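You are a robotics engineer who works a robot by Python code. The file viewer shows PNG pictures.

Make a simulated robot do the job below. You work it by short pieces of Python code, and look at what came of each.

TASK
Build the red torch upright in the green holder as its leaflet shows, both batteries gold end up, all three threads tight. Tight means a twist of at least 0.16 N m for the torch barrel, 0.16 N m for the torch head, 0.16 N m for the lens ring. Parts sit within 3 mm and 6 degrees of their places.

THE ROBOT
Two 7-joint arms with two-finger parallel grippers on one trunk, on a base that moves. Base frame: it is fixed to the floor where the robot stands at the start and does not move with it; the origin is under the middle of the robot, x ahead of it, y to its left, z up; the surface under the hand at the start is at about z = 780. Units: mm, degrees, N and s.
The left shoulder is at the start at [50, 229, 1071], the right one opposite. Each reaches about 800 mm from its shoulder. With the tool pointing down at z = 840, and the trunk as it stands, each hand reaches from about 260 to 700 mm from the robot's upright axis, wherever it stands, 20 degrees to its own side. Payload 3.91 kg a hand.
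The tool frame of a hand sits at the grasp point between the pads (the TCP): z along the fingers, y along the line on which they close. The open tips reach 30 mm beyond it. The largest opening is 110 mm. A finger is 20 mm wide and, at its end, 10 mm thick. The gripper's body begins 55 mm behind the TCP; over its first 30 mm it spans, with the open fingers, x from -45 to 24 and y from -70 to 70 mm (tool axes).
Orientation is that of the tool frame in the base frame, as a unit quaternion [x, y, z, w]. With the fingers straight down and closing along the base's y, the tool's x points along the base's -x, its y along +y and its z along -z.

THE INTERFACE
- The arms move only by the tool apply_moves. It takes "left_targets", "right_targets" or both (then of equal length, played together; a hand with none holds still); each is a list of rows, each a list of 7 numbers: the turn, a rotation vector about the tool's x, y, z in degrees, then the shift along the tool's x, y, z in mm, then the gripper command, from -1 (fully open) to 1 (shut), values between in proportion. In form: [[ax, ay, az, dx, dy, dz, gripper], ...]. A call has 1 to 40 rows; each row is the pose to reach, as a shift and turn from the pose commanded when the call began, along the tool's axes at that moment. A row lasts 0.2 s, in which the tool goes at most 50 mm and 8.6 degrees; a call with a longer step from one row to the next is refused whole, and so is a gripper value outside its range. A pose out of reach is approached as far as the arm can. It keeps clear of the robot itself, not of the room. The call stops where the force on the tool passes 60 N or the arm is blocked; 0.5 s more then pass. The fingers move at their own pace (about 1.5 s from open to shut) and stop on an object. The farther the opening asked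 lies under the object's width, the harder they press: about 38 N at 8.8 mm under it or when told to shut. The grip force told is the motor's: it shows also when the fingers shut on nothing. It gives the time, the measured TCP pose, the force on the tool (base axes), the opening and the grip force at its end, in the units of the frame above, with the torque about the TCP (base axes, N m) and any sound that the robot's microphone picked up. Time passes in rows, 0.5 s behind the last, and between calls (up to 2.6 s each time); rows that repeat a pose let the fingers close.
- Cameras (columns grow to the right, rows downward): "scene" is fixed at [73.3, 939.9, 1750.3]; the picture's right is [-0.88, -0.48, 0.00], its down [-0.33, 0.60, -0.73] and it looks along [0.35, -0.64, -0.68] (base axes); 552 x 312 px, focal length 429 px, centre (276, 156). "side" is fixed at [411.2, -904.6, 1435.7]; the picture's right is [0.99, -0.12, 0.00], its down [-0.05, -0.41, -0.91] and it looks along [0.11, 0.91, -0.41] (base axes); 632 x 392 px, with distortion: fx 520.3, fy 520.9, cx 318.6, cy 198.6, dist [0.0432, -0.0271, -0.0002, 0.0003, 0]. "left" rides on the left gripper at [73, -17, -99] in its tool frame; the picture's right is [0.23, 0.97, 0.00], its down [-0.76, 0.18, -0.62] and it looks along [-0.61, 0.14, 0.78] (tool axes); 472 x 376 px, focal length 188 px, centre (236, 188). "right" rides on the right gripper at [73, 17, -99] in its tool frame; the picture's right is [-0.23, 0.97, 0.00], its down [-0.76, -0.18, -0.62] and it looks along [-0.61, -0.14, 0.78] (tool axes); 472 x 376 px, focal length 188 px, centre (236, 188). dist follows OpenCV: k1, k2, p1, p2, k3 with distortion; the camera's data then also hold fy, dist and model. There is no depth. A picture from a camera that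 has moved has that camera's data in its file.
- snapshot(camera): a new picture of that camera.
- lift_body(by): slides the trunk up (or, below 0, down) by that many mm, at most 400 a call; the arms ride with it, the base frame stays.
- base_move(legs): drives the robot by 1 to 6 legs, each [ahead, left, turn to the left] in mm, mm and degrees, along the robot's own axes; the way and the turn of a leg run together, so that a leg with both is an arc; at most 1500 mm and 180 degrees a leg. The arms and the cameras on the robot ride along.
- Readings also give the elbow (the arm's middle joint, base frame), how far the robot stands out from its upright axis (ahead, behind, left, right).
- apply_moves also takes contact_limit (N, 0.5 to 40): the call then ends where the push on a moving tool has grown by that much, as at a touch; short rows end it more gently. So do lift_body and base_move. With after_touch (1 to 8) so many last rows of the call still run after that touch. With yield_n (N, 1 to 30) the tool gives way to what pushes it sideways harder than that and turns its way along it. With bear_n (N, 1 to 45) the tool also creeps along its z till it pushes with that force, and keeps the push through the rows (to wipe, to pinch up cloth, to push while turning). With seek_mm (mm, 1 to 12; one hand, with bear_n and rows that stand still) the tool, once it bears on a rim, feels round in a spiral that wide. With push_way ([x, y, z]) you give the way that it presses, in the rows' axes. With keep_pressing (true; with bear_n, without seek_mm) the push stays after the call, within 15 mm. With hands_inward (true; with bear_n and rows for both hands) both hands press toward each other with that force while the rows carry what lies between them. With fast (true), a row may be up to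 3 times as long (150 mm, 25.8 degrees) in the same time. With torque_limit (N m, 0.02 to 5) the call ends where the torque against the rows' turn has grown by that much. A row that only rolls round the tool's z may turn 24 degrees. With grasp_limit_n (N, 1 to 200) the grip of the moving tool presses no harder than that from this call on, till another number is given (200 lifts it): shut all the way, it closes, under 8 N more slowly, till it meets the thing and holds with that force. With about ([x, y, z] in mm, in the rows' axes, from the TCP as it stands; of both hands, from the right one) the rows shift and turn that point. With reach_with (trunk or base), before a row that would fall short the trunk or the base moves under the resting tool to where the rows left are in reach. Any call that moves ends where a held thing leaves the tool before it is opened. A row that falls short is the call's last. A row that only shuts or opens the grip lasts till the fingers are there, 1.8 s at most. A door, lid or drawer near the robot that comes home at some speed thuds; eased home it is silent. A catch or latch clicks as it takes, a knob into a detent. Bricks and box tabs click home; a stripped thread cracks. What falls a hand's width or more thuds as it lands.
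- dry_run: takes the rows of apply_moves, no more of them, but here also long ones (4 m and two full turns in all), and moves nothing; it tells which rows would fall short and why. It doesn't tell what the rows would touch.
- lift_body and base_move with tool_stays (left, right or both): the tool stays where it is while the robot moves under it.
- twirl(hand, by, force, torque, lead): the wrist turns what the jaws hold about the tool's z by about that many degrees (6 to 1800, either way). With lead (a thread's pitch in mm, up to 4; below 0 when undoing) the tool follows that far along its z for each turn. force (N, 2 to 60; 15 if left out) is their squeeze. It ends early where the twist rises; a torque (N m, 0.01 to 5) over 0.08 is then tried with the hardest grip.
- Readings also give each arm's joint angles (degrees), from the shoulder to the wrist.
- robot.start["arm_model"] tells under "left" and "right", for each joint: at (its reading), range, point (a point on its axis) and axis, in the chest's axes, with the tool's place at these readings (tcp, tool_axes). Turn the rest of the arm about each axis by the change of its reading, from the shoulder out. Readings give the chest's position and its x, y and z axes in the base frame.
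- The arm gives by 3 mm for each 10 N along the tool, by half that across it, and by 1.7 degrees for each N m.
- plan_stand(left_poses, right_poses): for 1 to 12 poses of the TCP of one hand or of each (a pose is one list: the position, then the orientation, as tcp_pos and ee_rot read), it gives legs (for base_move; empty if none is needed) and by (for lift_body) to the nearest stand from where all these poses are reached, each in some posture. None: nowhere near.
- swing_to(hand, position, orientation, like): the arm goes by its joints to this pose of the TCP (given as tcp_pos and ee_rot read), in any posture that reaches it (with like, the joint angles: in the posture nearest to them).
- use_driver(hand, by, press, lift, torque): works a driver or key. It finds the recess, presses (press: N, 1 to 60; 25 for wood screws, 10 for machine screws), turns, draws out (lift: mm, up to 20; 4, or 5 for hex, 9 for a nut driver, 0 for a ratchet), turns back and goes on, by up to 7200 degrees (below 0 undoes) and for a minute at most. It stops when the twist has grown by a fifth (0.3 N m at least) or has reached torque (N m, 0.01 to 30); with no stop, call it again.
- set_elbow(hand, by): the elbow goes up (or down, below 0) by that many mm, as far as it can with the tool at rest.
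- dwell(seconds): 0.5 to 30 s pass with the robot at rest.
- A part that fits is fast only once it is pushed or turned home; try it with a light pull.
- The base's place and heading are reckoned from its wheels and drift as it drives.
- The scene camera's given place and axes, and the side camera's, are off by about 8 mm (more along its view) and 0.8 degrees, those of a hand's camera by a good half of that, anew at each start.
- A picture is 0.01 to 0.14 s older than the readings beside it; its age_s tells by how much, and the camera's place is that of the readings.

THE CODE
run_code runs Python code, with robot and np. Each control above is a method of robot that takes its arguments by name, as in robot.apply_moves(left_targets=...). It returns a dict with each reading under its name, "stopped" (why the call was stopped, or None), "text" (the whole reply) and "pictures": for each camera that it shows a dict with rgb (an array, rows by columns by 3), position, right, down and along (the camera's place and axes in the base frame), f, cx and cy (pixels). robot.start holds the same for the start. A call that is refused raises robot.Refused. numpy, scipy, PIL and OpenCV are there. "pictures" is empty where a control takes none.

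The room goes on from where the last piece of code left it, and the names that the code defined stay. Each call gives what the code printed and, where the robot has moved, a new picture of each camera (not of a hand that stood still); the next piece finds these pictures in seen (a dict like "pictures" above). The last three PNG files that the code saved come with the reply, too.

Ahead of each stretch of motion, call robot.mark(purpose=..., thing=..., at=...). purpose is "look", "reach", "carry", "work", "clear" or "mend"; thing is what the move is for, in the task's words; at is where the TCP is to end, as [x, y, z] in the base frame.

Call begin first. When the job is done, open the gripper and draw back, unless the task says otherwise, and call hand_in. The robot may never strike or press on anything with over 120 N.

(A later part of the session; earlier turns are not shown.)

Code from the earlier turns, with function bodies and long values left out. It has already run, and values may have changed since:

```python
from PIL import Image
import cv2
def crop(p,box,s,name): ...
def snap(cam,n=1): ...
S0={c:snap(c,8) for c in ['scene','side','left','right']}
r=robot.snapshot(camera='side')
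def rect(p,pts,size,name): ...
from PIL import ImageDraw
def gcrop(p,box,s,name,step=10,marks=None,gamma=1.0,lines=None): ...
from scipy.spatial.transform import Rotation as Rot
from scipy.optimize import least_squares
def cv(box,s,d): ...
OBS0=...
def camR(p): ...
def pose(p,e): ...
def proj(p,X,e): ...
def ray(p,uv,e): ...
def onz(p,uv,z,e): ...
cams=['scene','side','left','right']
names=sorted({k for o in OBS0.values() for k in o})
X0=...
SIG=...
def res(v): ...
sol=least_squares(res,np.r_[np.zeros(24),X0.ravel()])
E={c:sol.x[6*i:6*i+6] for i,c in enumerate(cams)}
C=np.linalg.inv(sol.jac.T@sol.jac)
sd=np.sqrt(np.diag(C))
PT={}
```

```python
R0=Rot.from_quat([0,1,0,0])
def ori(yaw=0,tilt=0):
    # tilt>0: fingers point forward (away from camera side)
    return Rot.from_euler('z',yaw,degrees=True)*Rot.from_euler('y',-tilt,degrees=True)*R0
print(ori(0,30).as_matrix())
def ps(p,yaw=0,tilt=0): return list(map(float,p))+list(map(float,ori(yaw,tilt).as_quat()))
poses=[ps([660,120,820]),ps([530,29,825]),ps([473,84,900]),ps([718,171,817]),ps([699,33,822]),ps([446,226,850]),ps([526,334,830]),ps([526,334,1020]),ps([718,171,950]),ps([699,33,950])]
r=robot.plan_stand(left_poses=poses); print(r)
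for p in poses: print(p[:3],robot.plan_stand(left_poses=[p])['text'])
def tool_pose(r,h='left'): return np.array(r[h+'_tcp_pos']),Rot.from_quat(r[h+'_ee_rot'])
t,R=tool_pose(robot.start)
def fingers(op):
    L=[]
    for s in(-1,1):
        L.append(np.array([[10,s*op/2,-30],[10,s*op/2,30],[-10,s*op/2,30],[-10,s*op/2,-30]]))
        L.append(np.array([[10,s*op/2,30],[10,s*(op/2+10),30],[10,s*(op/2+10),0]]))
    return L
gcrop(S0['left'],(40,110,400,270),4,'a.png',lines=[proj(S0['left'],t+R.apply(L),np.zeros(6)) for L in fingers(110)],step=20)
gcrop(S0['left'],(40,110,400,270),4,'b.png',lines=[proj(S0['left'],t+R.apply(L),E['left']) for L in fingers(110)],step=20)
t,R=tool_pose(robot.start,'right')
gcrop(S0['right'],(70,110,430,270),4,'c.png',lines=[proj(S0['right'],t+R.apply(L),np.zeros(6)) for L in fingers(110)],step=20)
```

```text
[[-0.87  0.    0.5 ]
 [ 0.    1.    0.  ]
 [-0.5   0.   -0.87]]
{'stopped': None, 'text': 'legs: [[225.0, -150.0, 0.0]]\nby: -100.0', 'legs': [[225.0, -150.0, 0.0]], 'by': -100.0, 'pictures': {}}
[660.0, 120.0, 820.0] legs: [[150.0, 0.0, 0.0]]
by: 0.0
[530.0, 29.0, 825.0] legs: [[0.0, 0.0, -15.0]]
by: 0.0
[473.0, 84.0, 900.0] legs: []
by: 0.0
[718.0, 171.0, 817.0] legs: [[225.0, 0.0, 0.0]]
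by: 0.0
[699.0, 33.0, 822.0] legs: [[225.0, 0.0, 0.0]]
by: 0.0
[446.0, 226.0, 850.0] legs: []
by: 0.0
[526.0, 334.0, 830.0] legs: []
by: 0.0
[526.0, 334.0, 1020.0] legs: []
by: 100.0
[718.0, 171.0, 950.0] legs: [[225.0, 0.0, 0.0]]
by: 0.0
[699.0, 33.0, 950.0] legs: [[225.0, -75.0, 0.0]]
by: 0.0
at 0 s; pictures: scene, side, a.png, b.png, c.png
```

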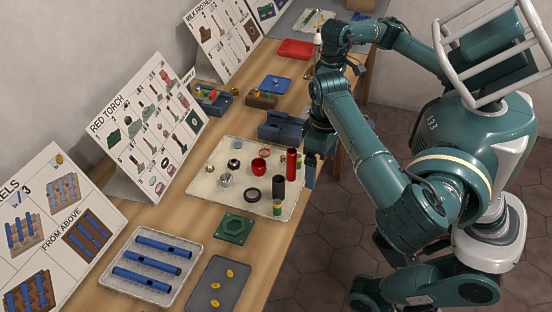

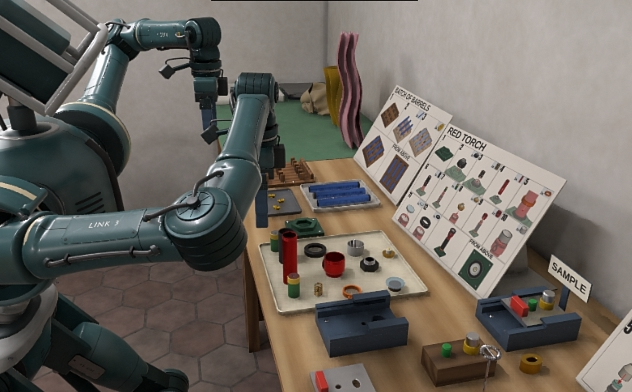

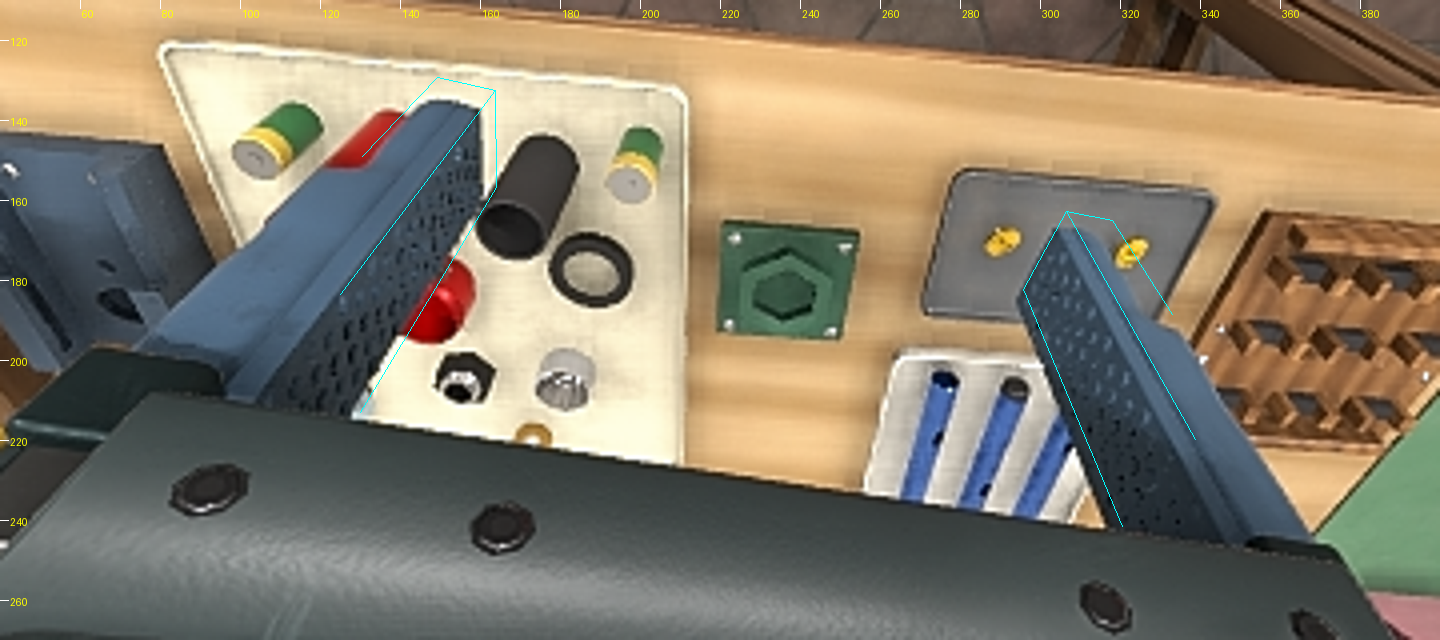

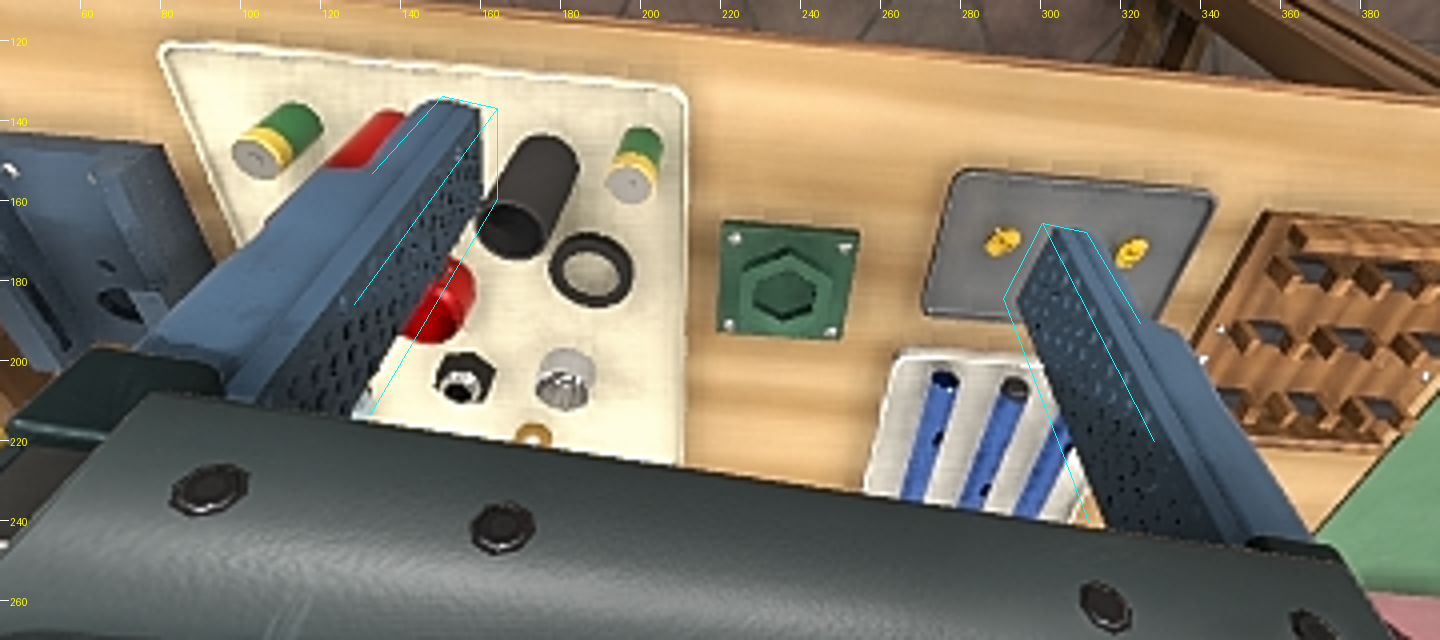

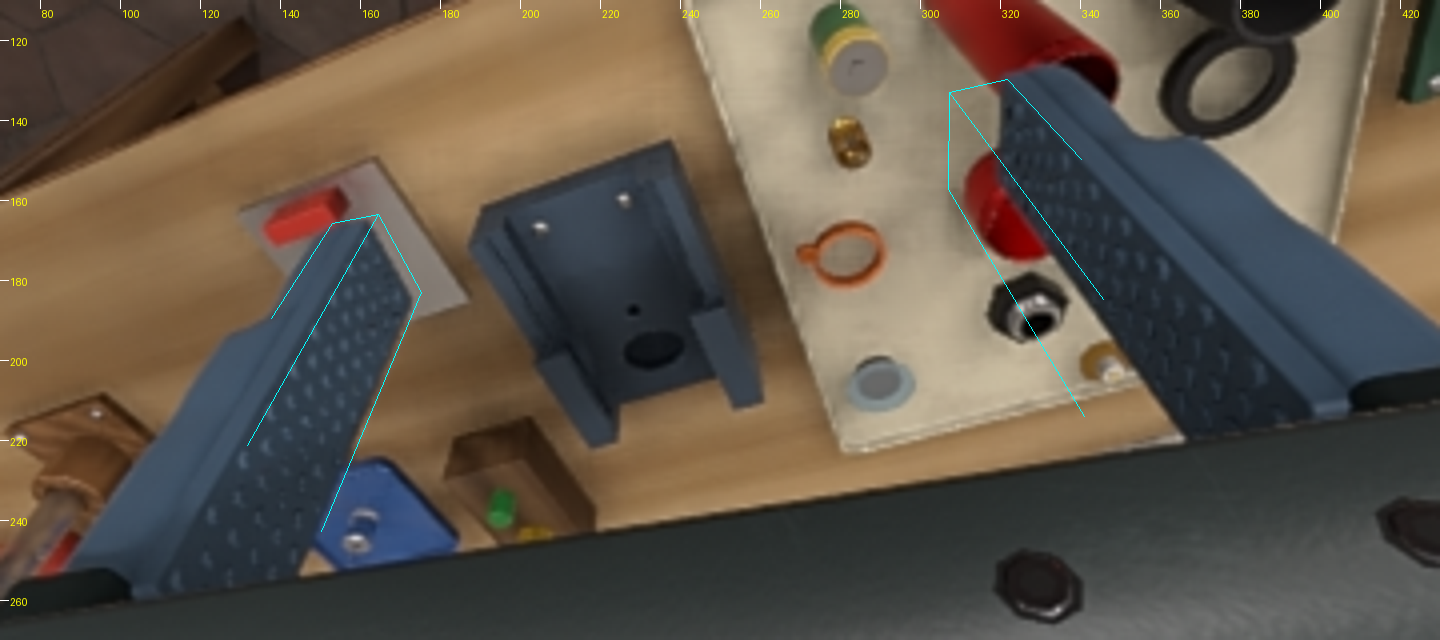

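```python
AM=robot.start['arm_model']
def fk(q,h='left'):
    m=AM[h]; T=np.eye(4); pts=[]
    for i in range(7):
        a=np.array(m['axis'][i]);a/=np.linalg.norm(a);p=np.array(m['point'][i])
        pts.append(T[:3,:3]@p+T[:3,3])
        R=Rot.from_rotvec(a*np.radians(q[i]-m['at'][i])).as_matrix()
        A=np.eye(4);A[:3,:3]=R;A[:3,3]=p-R@p;T=T@A
    return T[:3,:3]@np.array(m['tcp'])+T[:3,3],T[:3,:3]@np.array(m['tool_axes']).T,np.array(pts)
def ik(p,R,chest,q0,h='left'):
    rg=np.array(AM[h]['range']);q0=np.clip(q0,rg[:,0]+1,rg[:,1]-1)
    def f(q):
        t,M,_=fk(q,h)
        return np.r_[t+chest-p,5*np.degrees(Rot.from_matrix(M@R.as_matrix().T).as_rotvec()),0.02*(q-q0)]
    s=least_squares(f,q0,bounds=(rg[:,0],rg[:,1]))
    return s.x,np.linalg.norm(s.fun[:6])
z6=np.zeros(6)
print('table edge',onz(S0['left'],(0,97),780,E['left']),onz(S0['left'],(275,124.5),780,E['left']),onz(S0['left'],(456,141),780,E['left']),onz(S0['right'],(235,86),780,E['right']),onz(S0['right'],(70,157),780,E['right']))
print('legs',onz(S0['left'],(322,93),0,E['left']),onz(S0['left'],(46,65),0,E['left']),onz(S0['right'],(132,118),0,E['right']))
print('wheel',onz(S0['left'],(200,20),60,E['left']))
gcrop(S0['side'],(0,0,632,392),2,'a.png',step=50,gamma=0.7,lines=[proj(S0['side'],np.array([[x,0,0],[x,0,780],[x,0,1500]]),E['side']) for x in (0,100,200,300)],marks=proj(S0['side'],np.array([[x,0,z] for x in (0,100,200,300) for z in (500,780,1000)]),E['side']))
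gcrop(S0['scene'],(0,0,552,312),2.5,'b.png',step=50,gamma=0.7)
q0=np.array(robot.start['left_joint angles'])
for chest in ([140,-80,1071],):
  for n,p in dict(cap=[660,120,820],spring=[530,29,825],barrel=[473,84,900],oring=[601,23,817],batA=[477,29,850],batB=[446,226,850],bulb=[718,171,817],lens=[699,33,822],h0=[526,334,830],h1=[526,334,1020]).items():
    for yaw in (90,180):
        q,e=ik(np.array(p),ori(yaw),np.array(chest),np.r_[q0[:6],q0[6]+yaw-30]); t,M,pts=fk(q)
        print(n,yaw,q.round(0),round(e,1),'d',np.linalg.norm(pts[5]-pts[1]).round(),'elbow',(pts[3]+chest).round())
```

```text
table edge [ 434.04 -193.01  780.  ] [357.88 384.54 780.  ] [296.27 822.67 780.  ] [410.14 -38.06 780.  ] [ 460.52 -418.7   780.  ]
legs [354.88 808.7    0.  ] [ 568.92 -705.73    0.  ] [ 568.54 -718.01    0.  ]
wheel [200.41  89.03  60.  ]
cap 90 [-66. 147.  44.  92. -68.  57. -46.] 23.6 d 454.0 elbow [ 440.  306. 1167.]
cap 180 [-66. 147.  44.  92. -68.  57.  44.] 23.7 d 454.0 elbow [ 440.  306. 1167.]
spring 90 [-66. 147.  53. 118. -82.  58. -14.] 23.9 d 348.0 elbow [ 440.  304. 1169.]
spring 180 [-66. 147.  53. 118. -82.  58.  76.] 23.9 d 349.0 elbow [ 440.  304. 1169.]
barrel 90 [-40. 147.  38. 131. -66.  53. -20.] 0.0 d 291.0 elbow [ 374.  307. 1265.]
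barrel 180 [-40. 147.  38. 131. -66.  53.  70.] 0.0 d 291.0 elbow [ 374.  307. 1265.]
oring 90 [-66. 147.  51. 108. -77.  56. -25.] 53.6 d 392.0 elbow [ 440.  305. 1169.]
oring 180 [-66. 147.  51. 108. -77.  56.  65.] 53.6 d 392.0 elbow [ 440.  305. 1169.]
batA 90 [-66. 147.  58. 127. -84.  64.  -3.] 5.0 d 310.0 elbow [ 440.  304. 1171.]
batA 180 [-66. 147.  58. 127. -84.  64.  87.] 5.0 d 310.0 elbow [ 440.  304. 1171.]
batB 90 [-33. 110.  19. 135. -89.  68. -36.] 0.0 d 269.0 elbow [ 266.  439. 1153.]
batB 180 [-33. 110.  19. 135. -89.  68.  54.] 0.0 d 269.0 elbow [ 266.  439. 1153.]
bulb 90 [-66. 147.  39.  80. -60.  56. -60.] 40.8 d 492.0 elbow [ 440.  307. 1165.]
bulb 180 [-66. 147.  39.  80. -60.  56.  30.] 40.8 d 492.0 elbow [ 440.  307. 1165.]
lens 90 [-66. 147.  51.  95. -71.  55. -39.] 91.5 d 442.0 elbow [ 440.  305. 1169.]
lens 180 [-66. 147.  51.  95. -71.  55.  51.] 91.6 d 442.0 elbow [ 440.  305. 1169.]
h0 90 [-38. 111.  17. 109. -81.  64. -63.] 0.0 d 387.0 elbow [ 275.  437. 1150.]
h0 180 [-38. 111.  17. 109. -81.  64.  27.] 0.0 d 387.0 elbow [ 275.  437. 1150.]
h1 90 [-14. 114.  23. 104. -65.  91. -68.] 0.0 d 408.0 elbow [ 241.  428. 1197.]
h1 180 [-14. 114.  23. 104. -65.  91.  22.] 0.0 d 408.0 elbow [ 241.  428. 1197.]
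at 0 s; pictures: a.png, b.png
```

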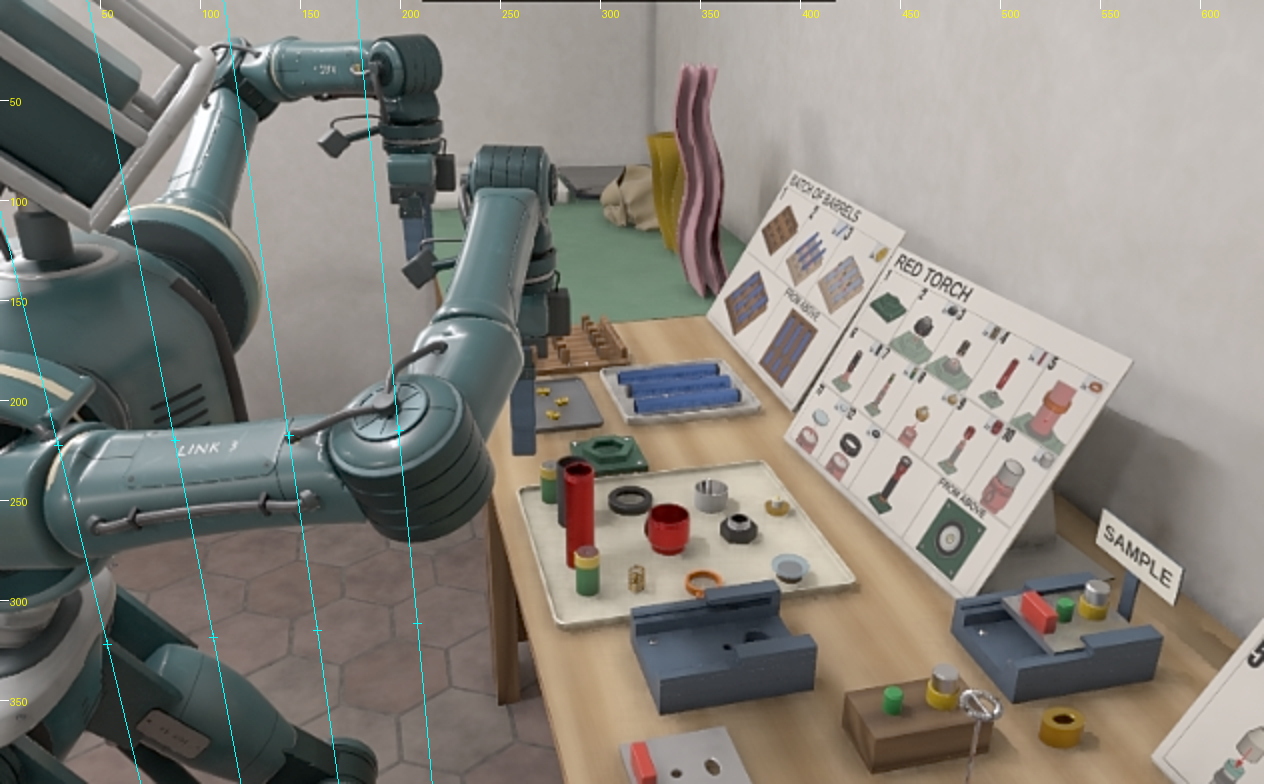

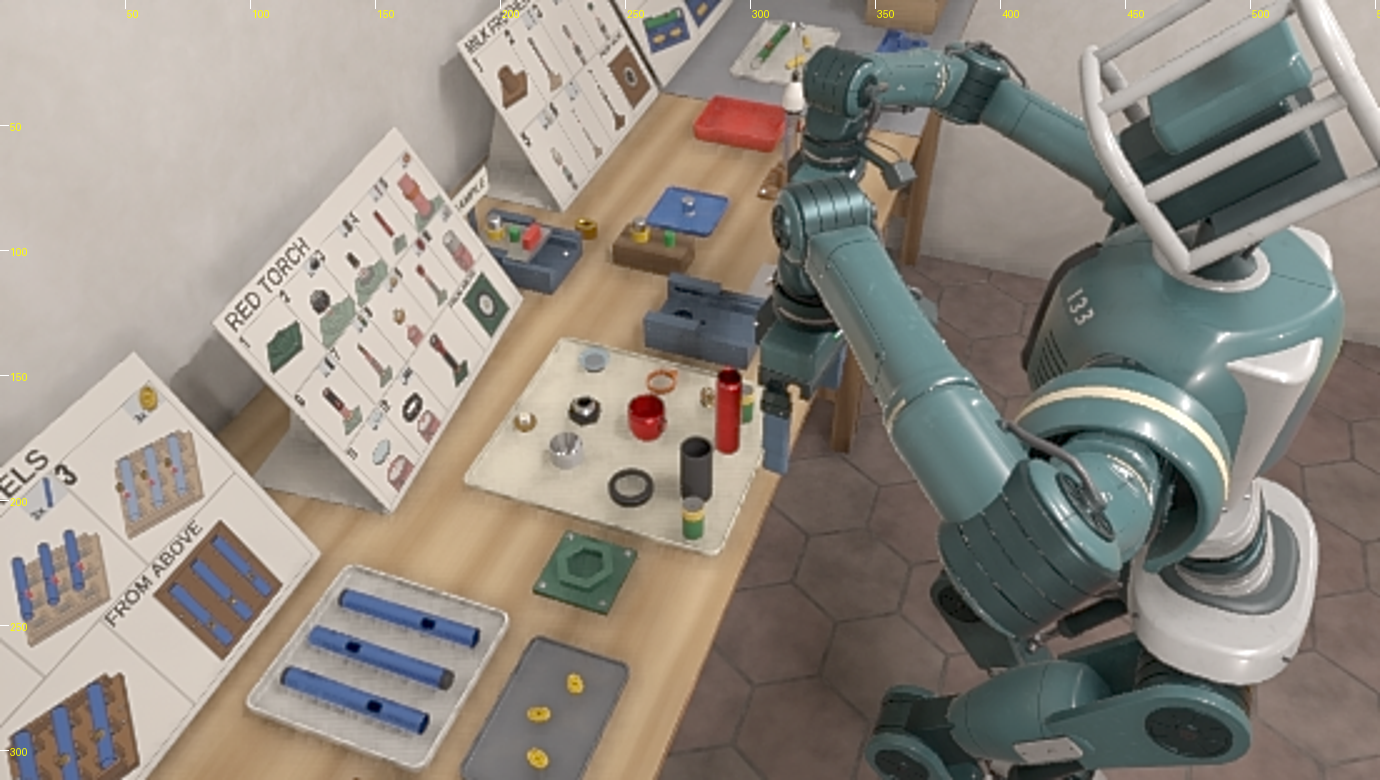

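```python
q0=np.array(robot.start['right_joint angles'])
TG=dict(cap=[660,120,820],spring=[530,29,825],barrel=[473,84,900],oring=[601,23,817],batA=[477,29,850],batB=[446,226,850],sleeve=[470,172,860],bulb=[718,171,817],bulbup=[700,190,980],lens=[699,33,822],h0=[526,334,825],h1=[526,334,1020])
for chest in ([150,280,1071],[170,280,1071]):
  print(chest)
  for n,p in TG.items():
    for yaw in (-45,):
        q,e=ik(np.array(p),ori(yaw),np.array(chest),np.r_[q0[:6],q0[6]-yaw],'right'); t,M,pts=fk(q,'right')
        pr=np.array(p)-np.r_[chest[:2],0]
        print(n,yaw,q.round(0),round(e,1),'d',np.linalg.norm(pts[5]-pts[1]).round(),'elbow',(pts[3]+chest).round(),robot.plan_stand(right_poses=[ps(pr,yaw)])['text'].replace('\n',' '))
print(robot.plan_stand(right_poses=[ps(p,-45) for p in TG.values()])['text'])
```

```text
[150, 280, 1071]
cap -45 [ 79.  34. -85.  87. -99.  88. -82.] 0.0 d 469.0 elbow [ 463. -107. 1022.] legs: [] by: 0.0
spring -45 [ 76.  63. -85. 121. -99.  87. -77.] 0.0 d 335.0 elbow [ 356. -215. 1035.] legs: [] by: 0.0
barrel -45 [ 82.  57. -77. 134. -89.  97. -59.] 0.0 d 276.0 elbow [ 382. -200. 1051.] legs: [] by: 0.0
oring -45 [ 77.  55. -85. 104. -99.  87. -86.] 0.0 d 407.0 elbow [ 390. -191. 1028.] legs: [] by: 0.0
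batA -45 [ 78.  69. -84. 133. -97.  89. -71.] 0.0 d 280.0 elbow [ 327. -231. 1047.] legs: [] by: 0.0
batB -45 [ 78.  27. -85. 128. -99.  96. -35.] 0.0 d 303.0 elbow [ 479.  -71. 1012.] legs: [] by: 0.0
sleeve -45 [ 79.  39. -83. 129. -97.  96. -45.] 0.0 d 297.0 elbow [ 450. -127. 1023.] legs: [] by: 0.0
bulb -45 [ 81.  19. -86.  65. -98.  87. -89.] 0.0 d 536.0 elbow [ 496.  -31. 1025.] legs: [[75.0, 0.0, 0.0]] by: 0.0
bulbup -45 [ 95.  18. -79.  68. -90. 103. -84.] 0.0 d 528.0 elbow [ 500.  -24. 1101.] legs: [[75.0, 0.0, 0.0]] by: 0.0
lens -45 [ 80.  40. -84.  77. -97.  87. -98.] 0.0 d 503.0 elbow [ 448. -131. 1028.] legs: [[75.0, 0.0, 0.0]] by: 0.0
h0 -45 [  79.    7.  -89.   97. -101.   91.  -45.] 0.0 d 435.0 elbow [ 505.   34. 1012.] legs: [] by: 0.0
h1 -45 [ 99.   4. -74.  92. -81. 106. -45.] 0.0 d 454.0 elbow [ 506.   47. 1123.] legs: [] by: 0.0
[170, 280, 1071]
cap -45 [ 79.  37. -85.  93. -99.  88. -79.] 0.0 d 450.0 elbow [ 476. -118. 1021.] legs: [] by: 0.0
spring -45 [  76.   65.  -86.  125. -100.   87.  -75.] 0.0 d 316.0 elbow [ 365. -221. 1037.] legs: [] by: 0.0
barrel -45 [ 82.  59. -77. 138. -88.  97. -56.] 0.0 d 256.0 elbow [ 396. -204. 1051.] legs: [] by: 0.0
oring -45 [ 76.  57. -85. 109. -99.  86. -83.] 0.0 d 387.0 elbow [ 400. -199. 1030.] legs: [] by: 0.0
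batA -45 [ 78.  71. -85. 137. -97.  89. -69.] 0.0 d 260.0 elbow [ 336. -236. 1049.] legs: [] by: 0.0
batB -45 [ 77.  26. -86. 131. -99.  97. -31.] 0.0 d 288.0 elbow [ 500.  -68. 1009.] legs: [] by: 0.0
sleeve -45 [ 78.  39. -83. 133. -97.  96. -41.] 0.0 d 279.0 elbow [ 469. -127. 1021.] legs: [] by: 0.0
bulb -45 [ 80.  22. -86.  72. -98.  87. -85.] 0.0 d 516.0 elbow [ 511.  -47. 1023.] legs: [[75.0, 0.0, 0.0]] by: 0.0
bulbup -45 [ 94.  20. -78.  75. -90. 104. -80.] 0.0 d 509.0 elbow [ 517.  -37. 1097.] legs: [[75.0, 0.0, 0.0]] by: 0.0
lens -45 [ 79.  43. -84.  83. -98.  87. -95.] 0.0 d 483.0 elbow [ 457. -145. 1028.] legs: [] by: 0.0
h0 -45 [  79.    7.  -89.  101. -101.   92.  -42.] 0.0 d 421.0 elbow [ 524.   33. 1010.] legs: [] by: 0.0
h1 -45 [ 99.   4. -74.  96. -79. 106. -41.] 0.0 d 439.0 elbow [ 526.   46. 1124.] legs: [] by: 0.0
legs: [[225.0, 225.0, 0.0]]
by: 100.0
at 0 s; pictures: scene, side
```

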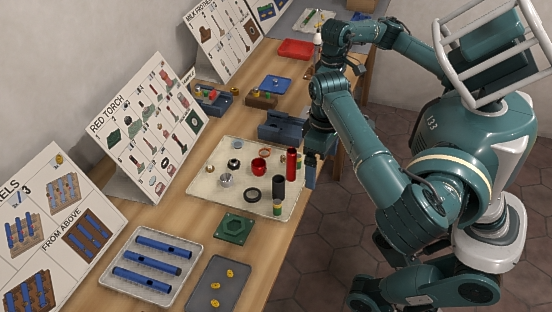

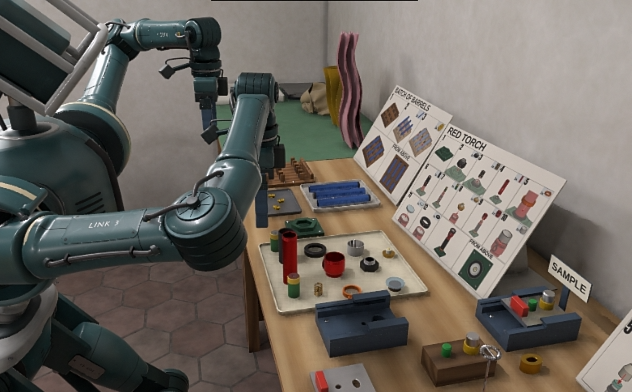

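```python
def row(p0,R0_,p,R,g):
    return list(map(float,np.r_[np.degrees((R0_.inv()*R).as_rotvec()),R0_.inv().apply(np.array(p,float)-p0),g]))
t,R=tool_pose(robot.start,'right')
for st in ([160,280,0],):
  for n,p in TG.items():
    pr=np.array(p)-st
    r=robot.dry_run(right_targets=[row(t,R,np.r_[pr[:2],1030],ori(-60),-1),row(t,R,pr,ori(-60),-1)])
    print(n,r['text'])
```

```text
cap every row is in reach
spring every row is in reach
barrel every row is in reach
oring every row is in reach
batA every row is in reach
batB every row is in reach
sleeve every row is in reach
bulb every row is in reach
bulbup every row is in reach
lens every row is in reach
h0 every row is in reach
h1 every row is in reach
at 0 s; pictures: scene, side
```

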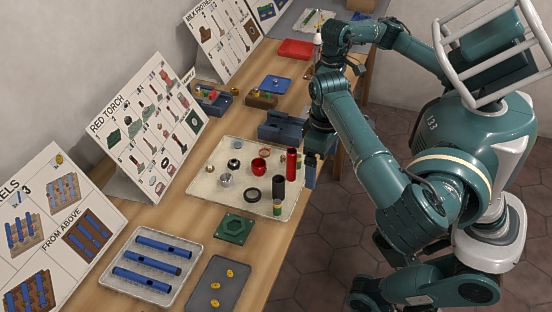

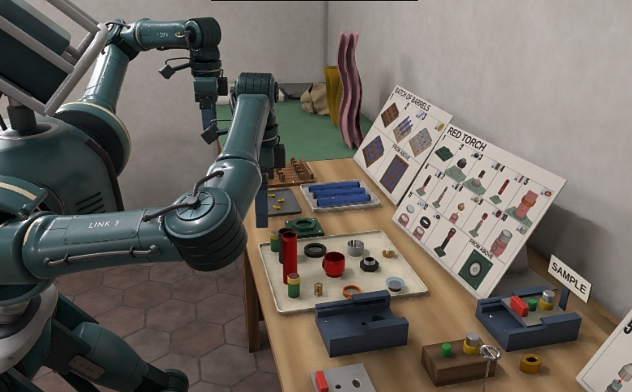

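```python
robot.mark(purpose='reach',thing='tail cap',at=[575,244,1046])
last=robot.base_move(legs=[[160,280,0]]); print(last['text'])
VIEWS={}
def view(name,cam='right',n=4):
    p=snap(cam,n); p['cam']=cam
    if cam in('left','right'):
        p['tcp'],p['R']=tool_pose(last,cam); p['op']=last[cam+'_opening']
    VIEWS[name]=p; return p
view('r1');view('l1','left');view('s1','side');view('c1','scene')
gcrop(VIEWS['r1'],(0,0,472,280),3,'a.png',step=20)
```

```text
time_s: 3.3
left_tcp_pos: [469.5, 561.3, 1102.0]
left_ee_rot: [0.002, 1.0, 0.001, 0.0]
left_force: [0.8, -0.5, -0.1]
left_moment: [0.0, 0.0, 0.01]
left_opening: 110.0
left_finger_force: 0.0
left_joint angles: [-7.4, 123.2, 38.8, 119.3, -47.0, 95.7, -134.6]
left_elbow: [250.9, 763.9, 1246.0]
right_tcp_pos: [575.6, 246.4, 1045.5]
right_ee_rot: [0.001, 1.0, 0.0, 0.0]
right_force: [0.5, 0.4, 0.1]
right_moment: [0.04, -0.03, 0.0]
right_opening: 109.9
right_finger_force: 0.2
right_joint angles: [99.2, 18.0, -71.1, 94.2, -79.0, 110.8, -100.3]
right_elbow: [507.0, -26.6, 1126.0]
trunk travel left (down, up): [-291.0, 212.0]
robot x, y, heading: [158.9, 277.8, -0.2]
stands out: [460.0, 295.0, 555.0, 371.0]
chest position: [161.3, 283.1, 1071.9]
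chest axes: [[1.0, -0.0023, -0.0001], [0.0023, 1.0, -0.0001], [0.0001, 0.0001, 1.0]]
at 3 s; pictures: scene, right, left, side, a.png
```

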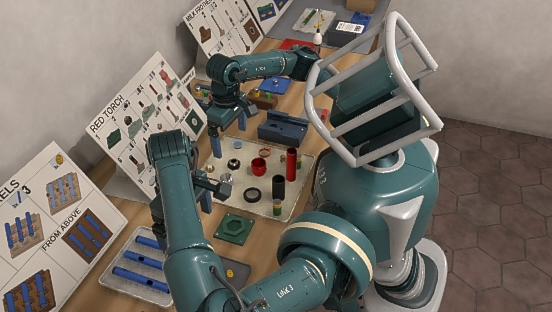

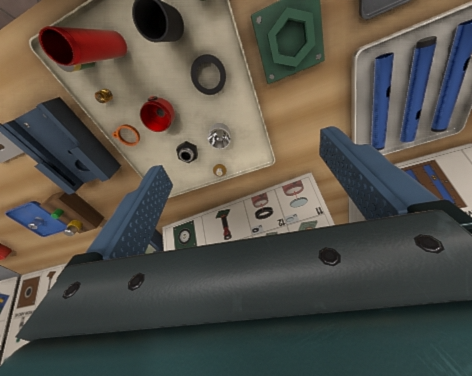

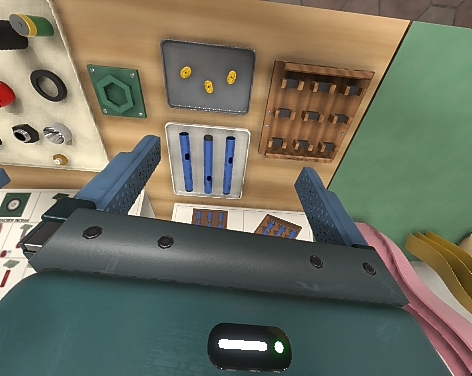

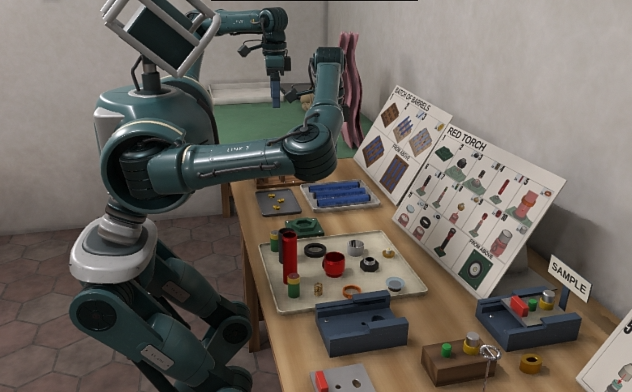

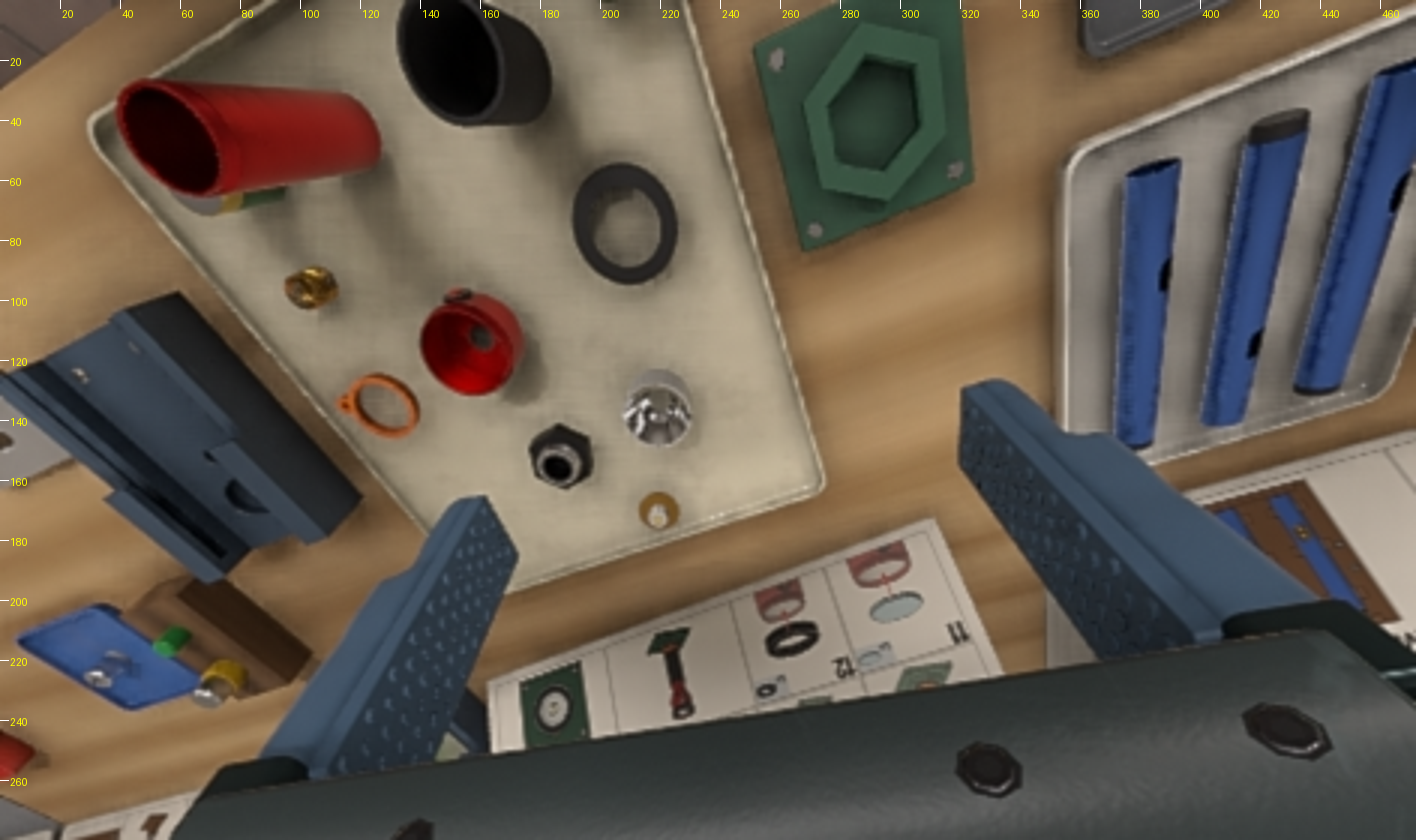

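```python
gcrop(VIEWS['r1'],(180,0,330,100),9,'a.png')
gcrop(VIEWS['r1'],(85,75,245,185),9,'b.png')
gcrop(VIEWS['l1'],(0,0,160,175),7,'c.png')
```

```text
at 3 s; pictures: a.png, b.png, c.png
```

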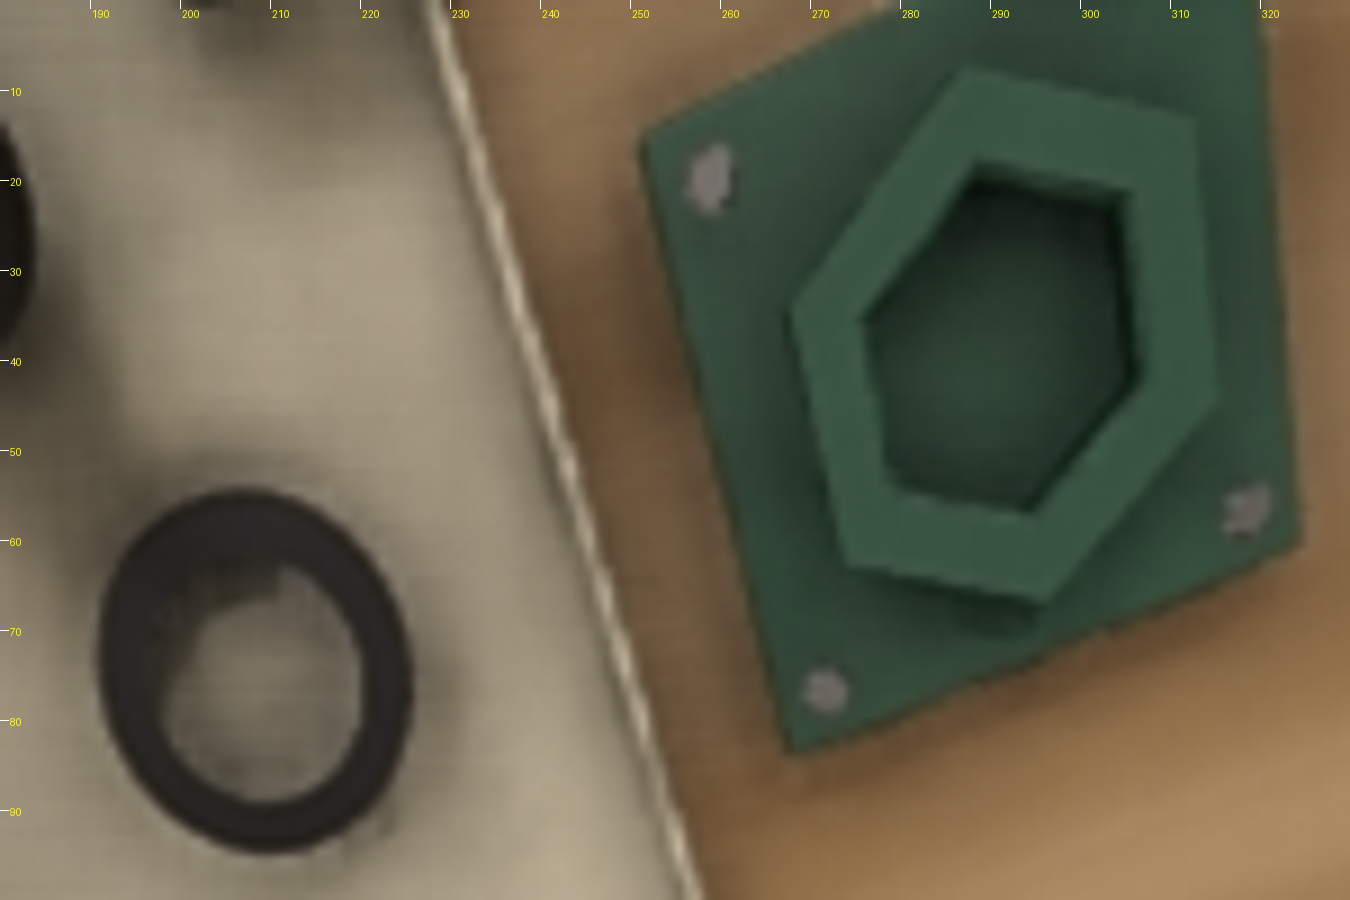

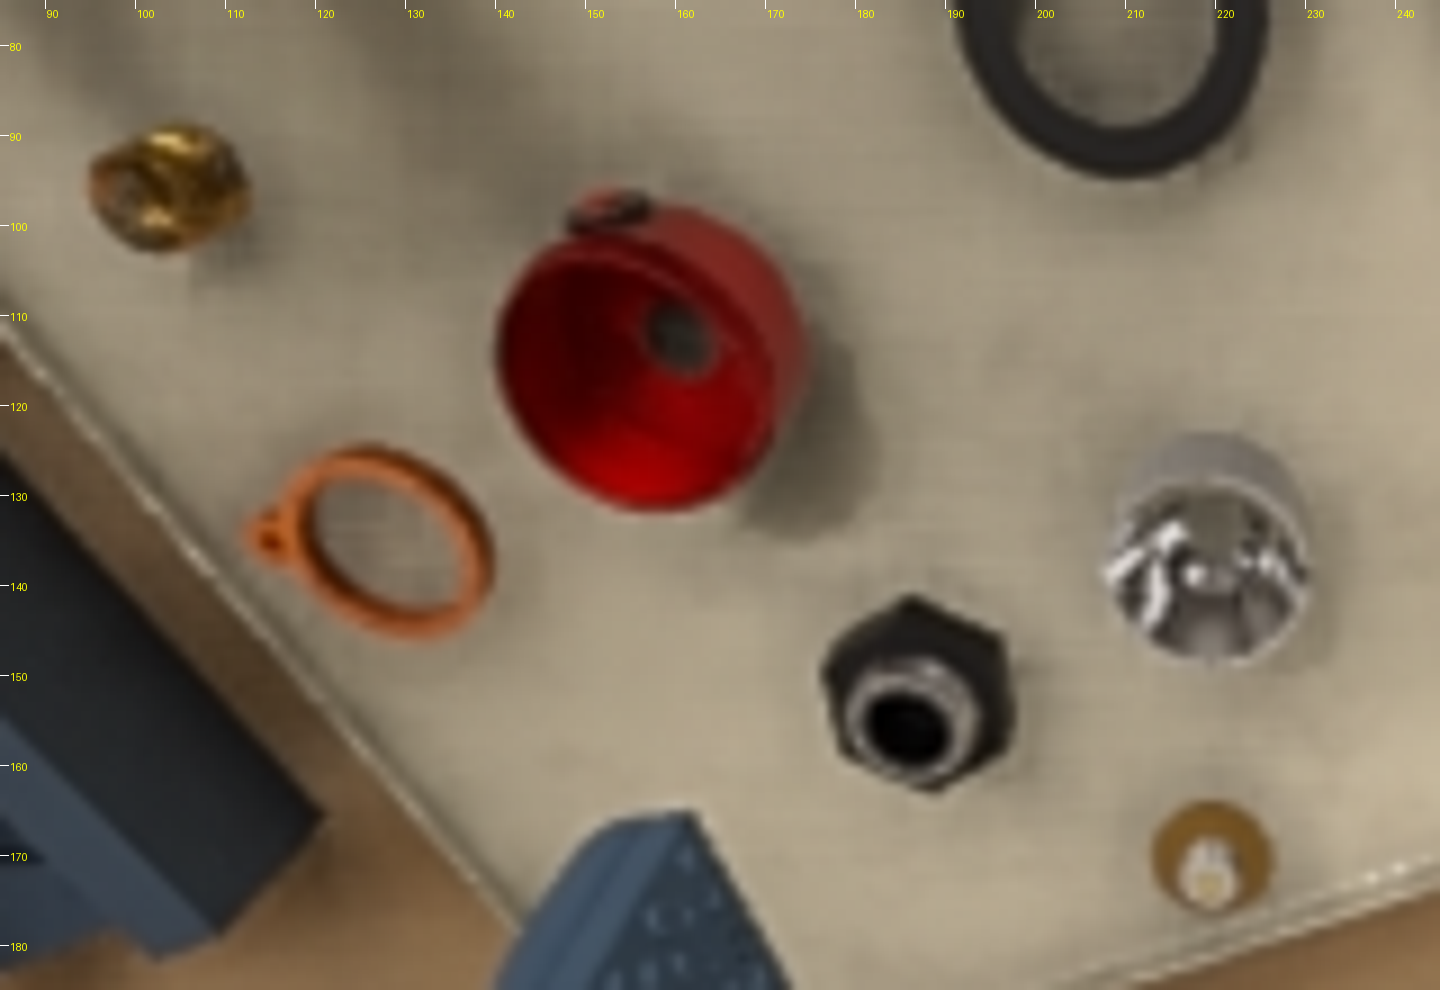

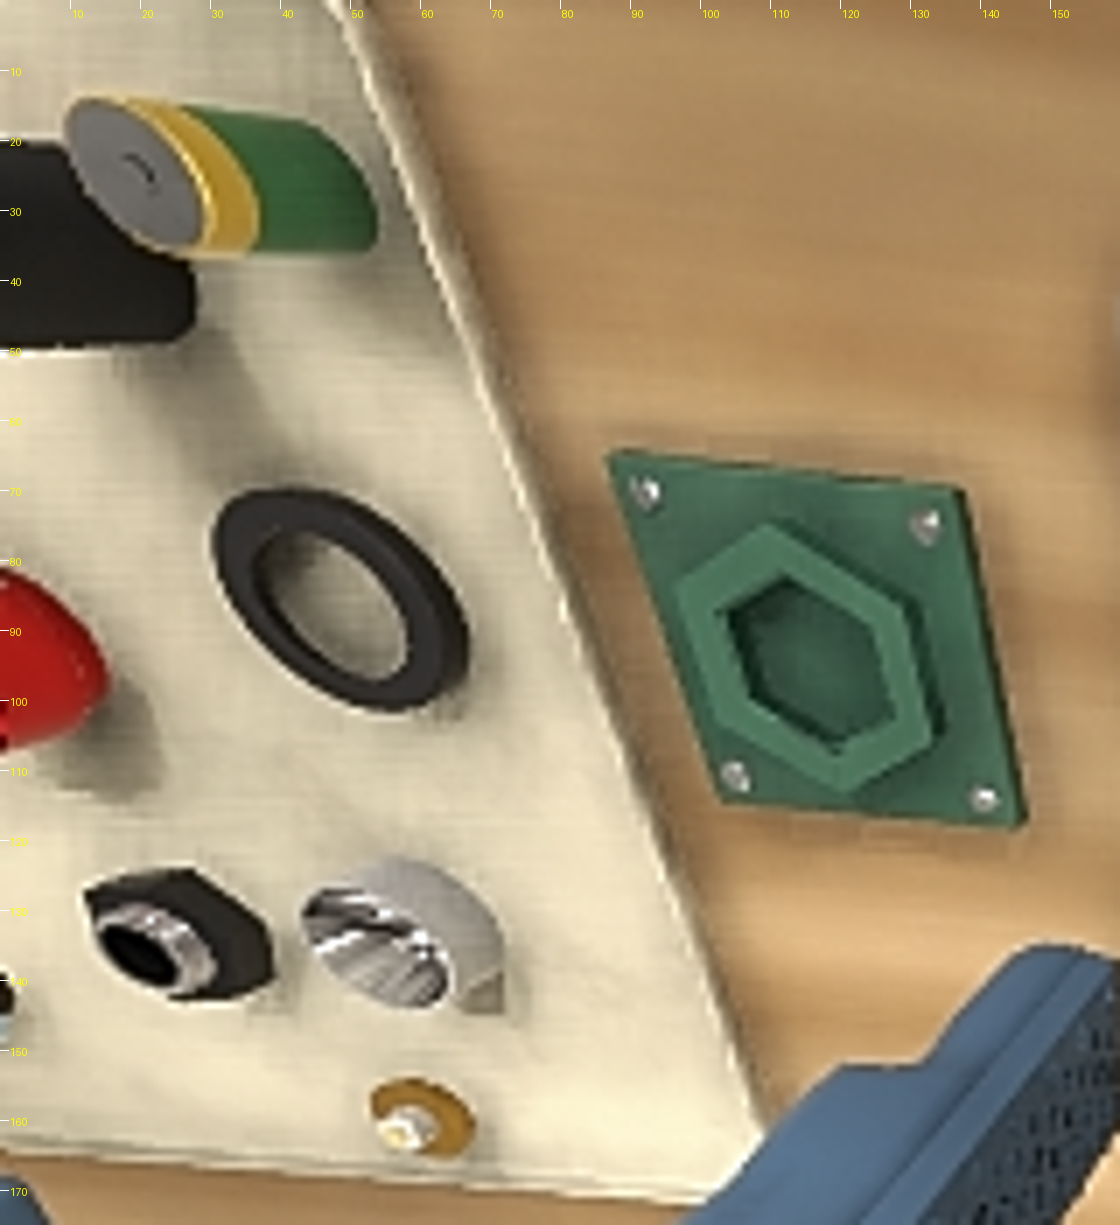

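```python
for c,n in dict(scene='c0',side='s0',left='l0',right='r0').items():
    p=S0[c];p['cam']=c;VIEWS[n]=p
    if c in('left','right'): p['tcp'],p['R']=tool_pose(robot.start,c);p['op']=110
OBS={'c0':dict(OBS0['scene']),'s0':dict(OBS0['side']),'l0':dict(OBS0['left']),'r0':dict(OBS0['right'])}
OBS['r1']=cv((180,0),9,dict(o3=(966,66),o2=(1195,119),o1=(1217,397),o0=(1043,602),o5=(848,563),o4=(790,312),i3=(977,160),i2=(1131,193),i1=(1144,377),i0=(1032,514),i5=(890,484),i4=(860,317),sNL=(711,180),sFL=(826,689),sFH=(1247,510),lring=(256,688)))
OBS['r1'].update(cv((85,75),9,dict(cap=(907,728),bulb=(1210,886),refl=(1207,572),head=(635,374),oring=(380,547),spring=(143,195))))
OBS['r1'].update(cv((0,0),3,dict(barrel=(171,139))))
OBS['l1']=cv((0,0),7,dict(o3=(770,523),o2=(899,603),o1=(931,738),o0=(843,792),o5=(722,725),o4=(675,592),i3=(785,575),i2=(870,628),i1=(895,717),i0=(835,755),i5=(748,706),i4=(716,614),sNL=(645,491),sNH=(925,526),sFL=(734,776),sFH=(983,797),batB=(135,177),cap=(138,957),refl=(376,951),bulb=(398,1135)))
PAR={n:PT[n].copy() for n in PT if n not in('hex','sNL','sNH','sFL','sFH')}
PAR['H']=np.array([526.5,334,801.5,8,35,24,36.2,791.8])
for c in cams: PAR['E'+c]=E[c].copy()
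def point(n,P):
    H=P['H']
    if n=='hex': return H[:3]
    if n[0] in 'oi' and n[1:].isdigit():
        a=np.radians(H[3]+60*int(n[1]));r=H[4] if n[0]=='o' else H[5]
        return H[:3]+[r*np.cos(a),r*np.sin(a),0]
    if n in('sNL','sNH','sFL','sFH'):
        a=np.radians(H[3]+dict(sFH=45,sNH=135,sNL=225,sFL=315)[n]);r=H[6]*2**.5
        return np.array([H[0]+r*np.cos(a),H[1]+r*np.sin(a),H[7]])
    return P[n][:3]
def vE(v,P=None):
    P=P or PAR
    return P['E'+VIEWS[v]['cam']]+P.get('V'+v,0)
VS=np.array([.25,.25,.25,.06,.06,.06])
def solve(keys,resf,show=True,loss='linear'):
    sz=[len(PAR[k]) for k in keys];ix=np.r_[0,np.cumsum(sz)]
    def un(x):
        P=dict(PAR)
        for i,k in enumerate(keys): P[k]=x[ix[i]:ix[i+1]]
        return P
    s=least_squares(lambda x:resf(un(x)),np.concatenate([PAR[k] for k in keys]),loss=loss,f_scale=2.0,x_scale='jac',max_nfev=30)
    PAR.update(un(s.x)); sd=np.sqrt(np.abs(np.diag(np.linalg.pinv(s.jac.T@s.jac))))
    if show:
        print('chi2',round(2*s.cost,1),'n',len(s.fun))
        for i,k in enumerate(keys):
            if show==2 or k[0]!='V': print(k,PAR[k],'+-',sd[ix[i]:ix[i+1]])
    return s
def res_pts(P):
    r=[]
    for v,o in OBS.items():
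        r.append(((proj(VIEWS[v],np.array([point(n,P) for n in o]),vE(v,P))-np.array(list(o.values())))/0.35).ravel())
    for c in cams: r.append(P['E'+c]/SIG[c])
    for k in P:
        if k[0]=='V': r.append(P[k]/VS)
    return np.concatenate(r)
SIG['left']=SIG['right']=np.array([4,4,6,.45,.45,.45])
for v in ('r0','r1','l0','l1'): PAR['V'+v]=np.zeros(6)
s=solve(list(PAR),res_pts,2)
for v in('r0','r1'):
    p=VIEWS[v]; print(p['R'].inv().apply(p['position']-p['tcp']), (p['R'].inv().as_matrix()@camR(p)).round(4).tolist())
for uv,z in [((912,592),786),((1003,635),786),((820,672),799),((840,752),799),((933,794),799),((1008,752),799)]:
    q=onz(VIEWS['r1'],(85+uv[0]/9,75+uv[1]/9),z,vE('r1'))-PAR['cap']; print(np.hypot(*q[:2]),np.degrees(np.arctan2(q[1],q[0])))
```

```text
chi2 146.3 n 242
barrel [475.24  85.48 902.75] +- [2.97 2.86 3.12]
batA [480.04  30.11 832.91] +- [3.07 2.82 3.17]
batB [449.45 229.42 832.62] +- [3.07 2.83 3.21]
bulb [722.8  173.74 803.31] +- [3.24 2.9  3.45]
cap [664.16 122.08 808.41] +- [3.18 2.88 3.37]
head [577.98 110.32 827.08] +- [3.1  2.89 3.27]
lens [703.02  34.98 798.83] +- [3.29 2.96 3.51]
lring [546.35 207.52 794.73] +- [3.14 2.86 3.3 ]
oring [604.84  24.23 792.66] +- [3.17 2.9  3.32]
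refl [644.96 196.44 808.98] +- [3.18 2.88 3.39]
sleeve [473.48 174.47 864.13] +- [3.02 2.79 3.17]
spring [532.57  30.09 807.04] +- [3.12 2.87 3.23]
H [529.91 337.29 800.55   7.68  34.69  23.38  36.42 790.3 ] +- [3.13 2.81 3.29 0.16 0.17 0.16 0.14 3.31]
Escene [ 3.11 -3.41 -4.51  0.19  0.34  1.08] +- [3.95 4.   4.07 0.2  0.19 0.18]
Eside [ 0.7   4.12  0.21  0.    0.12 -0.64] +- [3.47 3.81 4.27 0.17 0.14 0.23]
Eleft [ 5.24 -0.74 -6.59 -0.03  0.07  0.06] +- [2.68 2.69 3.44 0.22 0.18 0.14]
Eright [-0.83  2.79 10.01 -0.04 -0.05  0.19] +- [2.68 2.62 3.32 0.22 0.13 0.12]
Vr0 [ 0.09  0.   -0.03 -0.01  0.01  0.04] +- [0.24 0.24 0.25 0.06 0.06 0.06]
Vr1 [-0.09  0.01  0.05  0.01 -0.01 -0.03] +- [0.24 0.24 0.25 0.06 0.06 0.06]
Vl0 [-0.07  0.04 -0.03 -0.01 -0.04 -0.02] +- [0.25 0.24 0.25 0.05 0.05 0.06]
Vl1 [ 0.09 -0.04  0.01  0.01  0.04  0.03] +- [0.25 0.24 0.25 0.05 0.05 0.06]
[ 73.   17.9 -98.6] [[-0.2279, -0.7608, -0.6077], [0.9737, -0.1778, -0.1426], [0.0004, -0.6242, 0.7813]]
[ 73.93  17.15 -99.  ] [[-0.2272, -0.7606, -0.6082], [0.9739, -0.1777, -0.1416], [-0.0004, -0.6245, 0.781]]
21.121404888784145 165.24299333818675
22.10712280610574 105.70984606505344
20.939106943670126 -126.64291064386937
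22.101440036511573 -71.07306437770875
22.940784353998644 -11.482035411567562
22.90388209010135 45.4429289885592
at 3 s; pictures: none, as the robot has not moved
```

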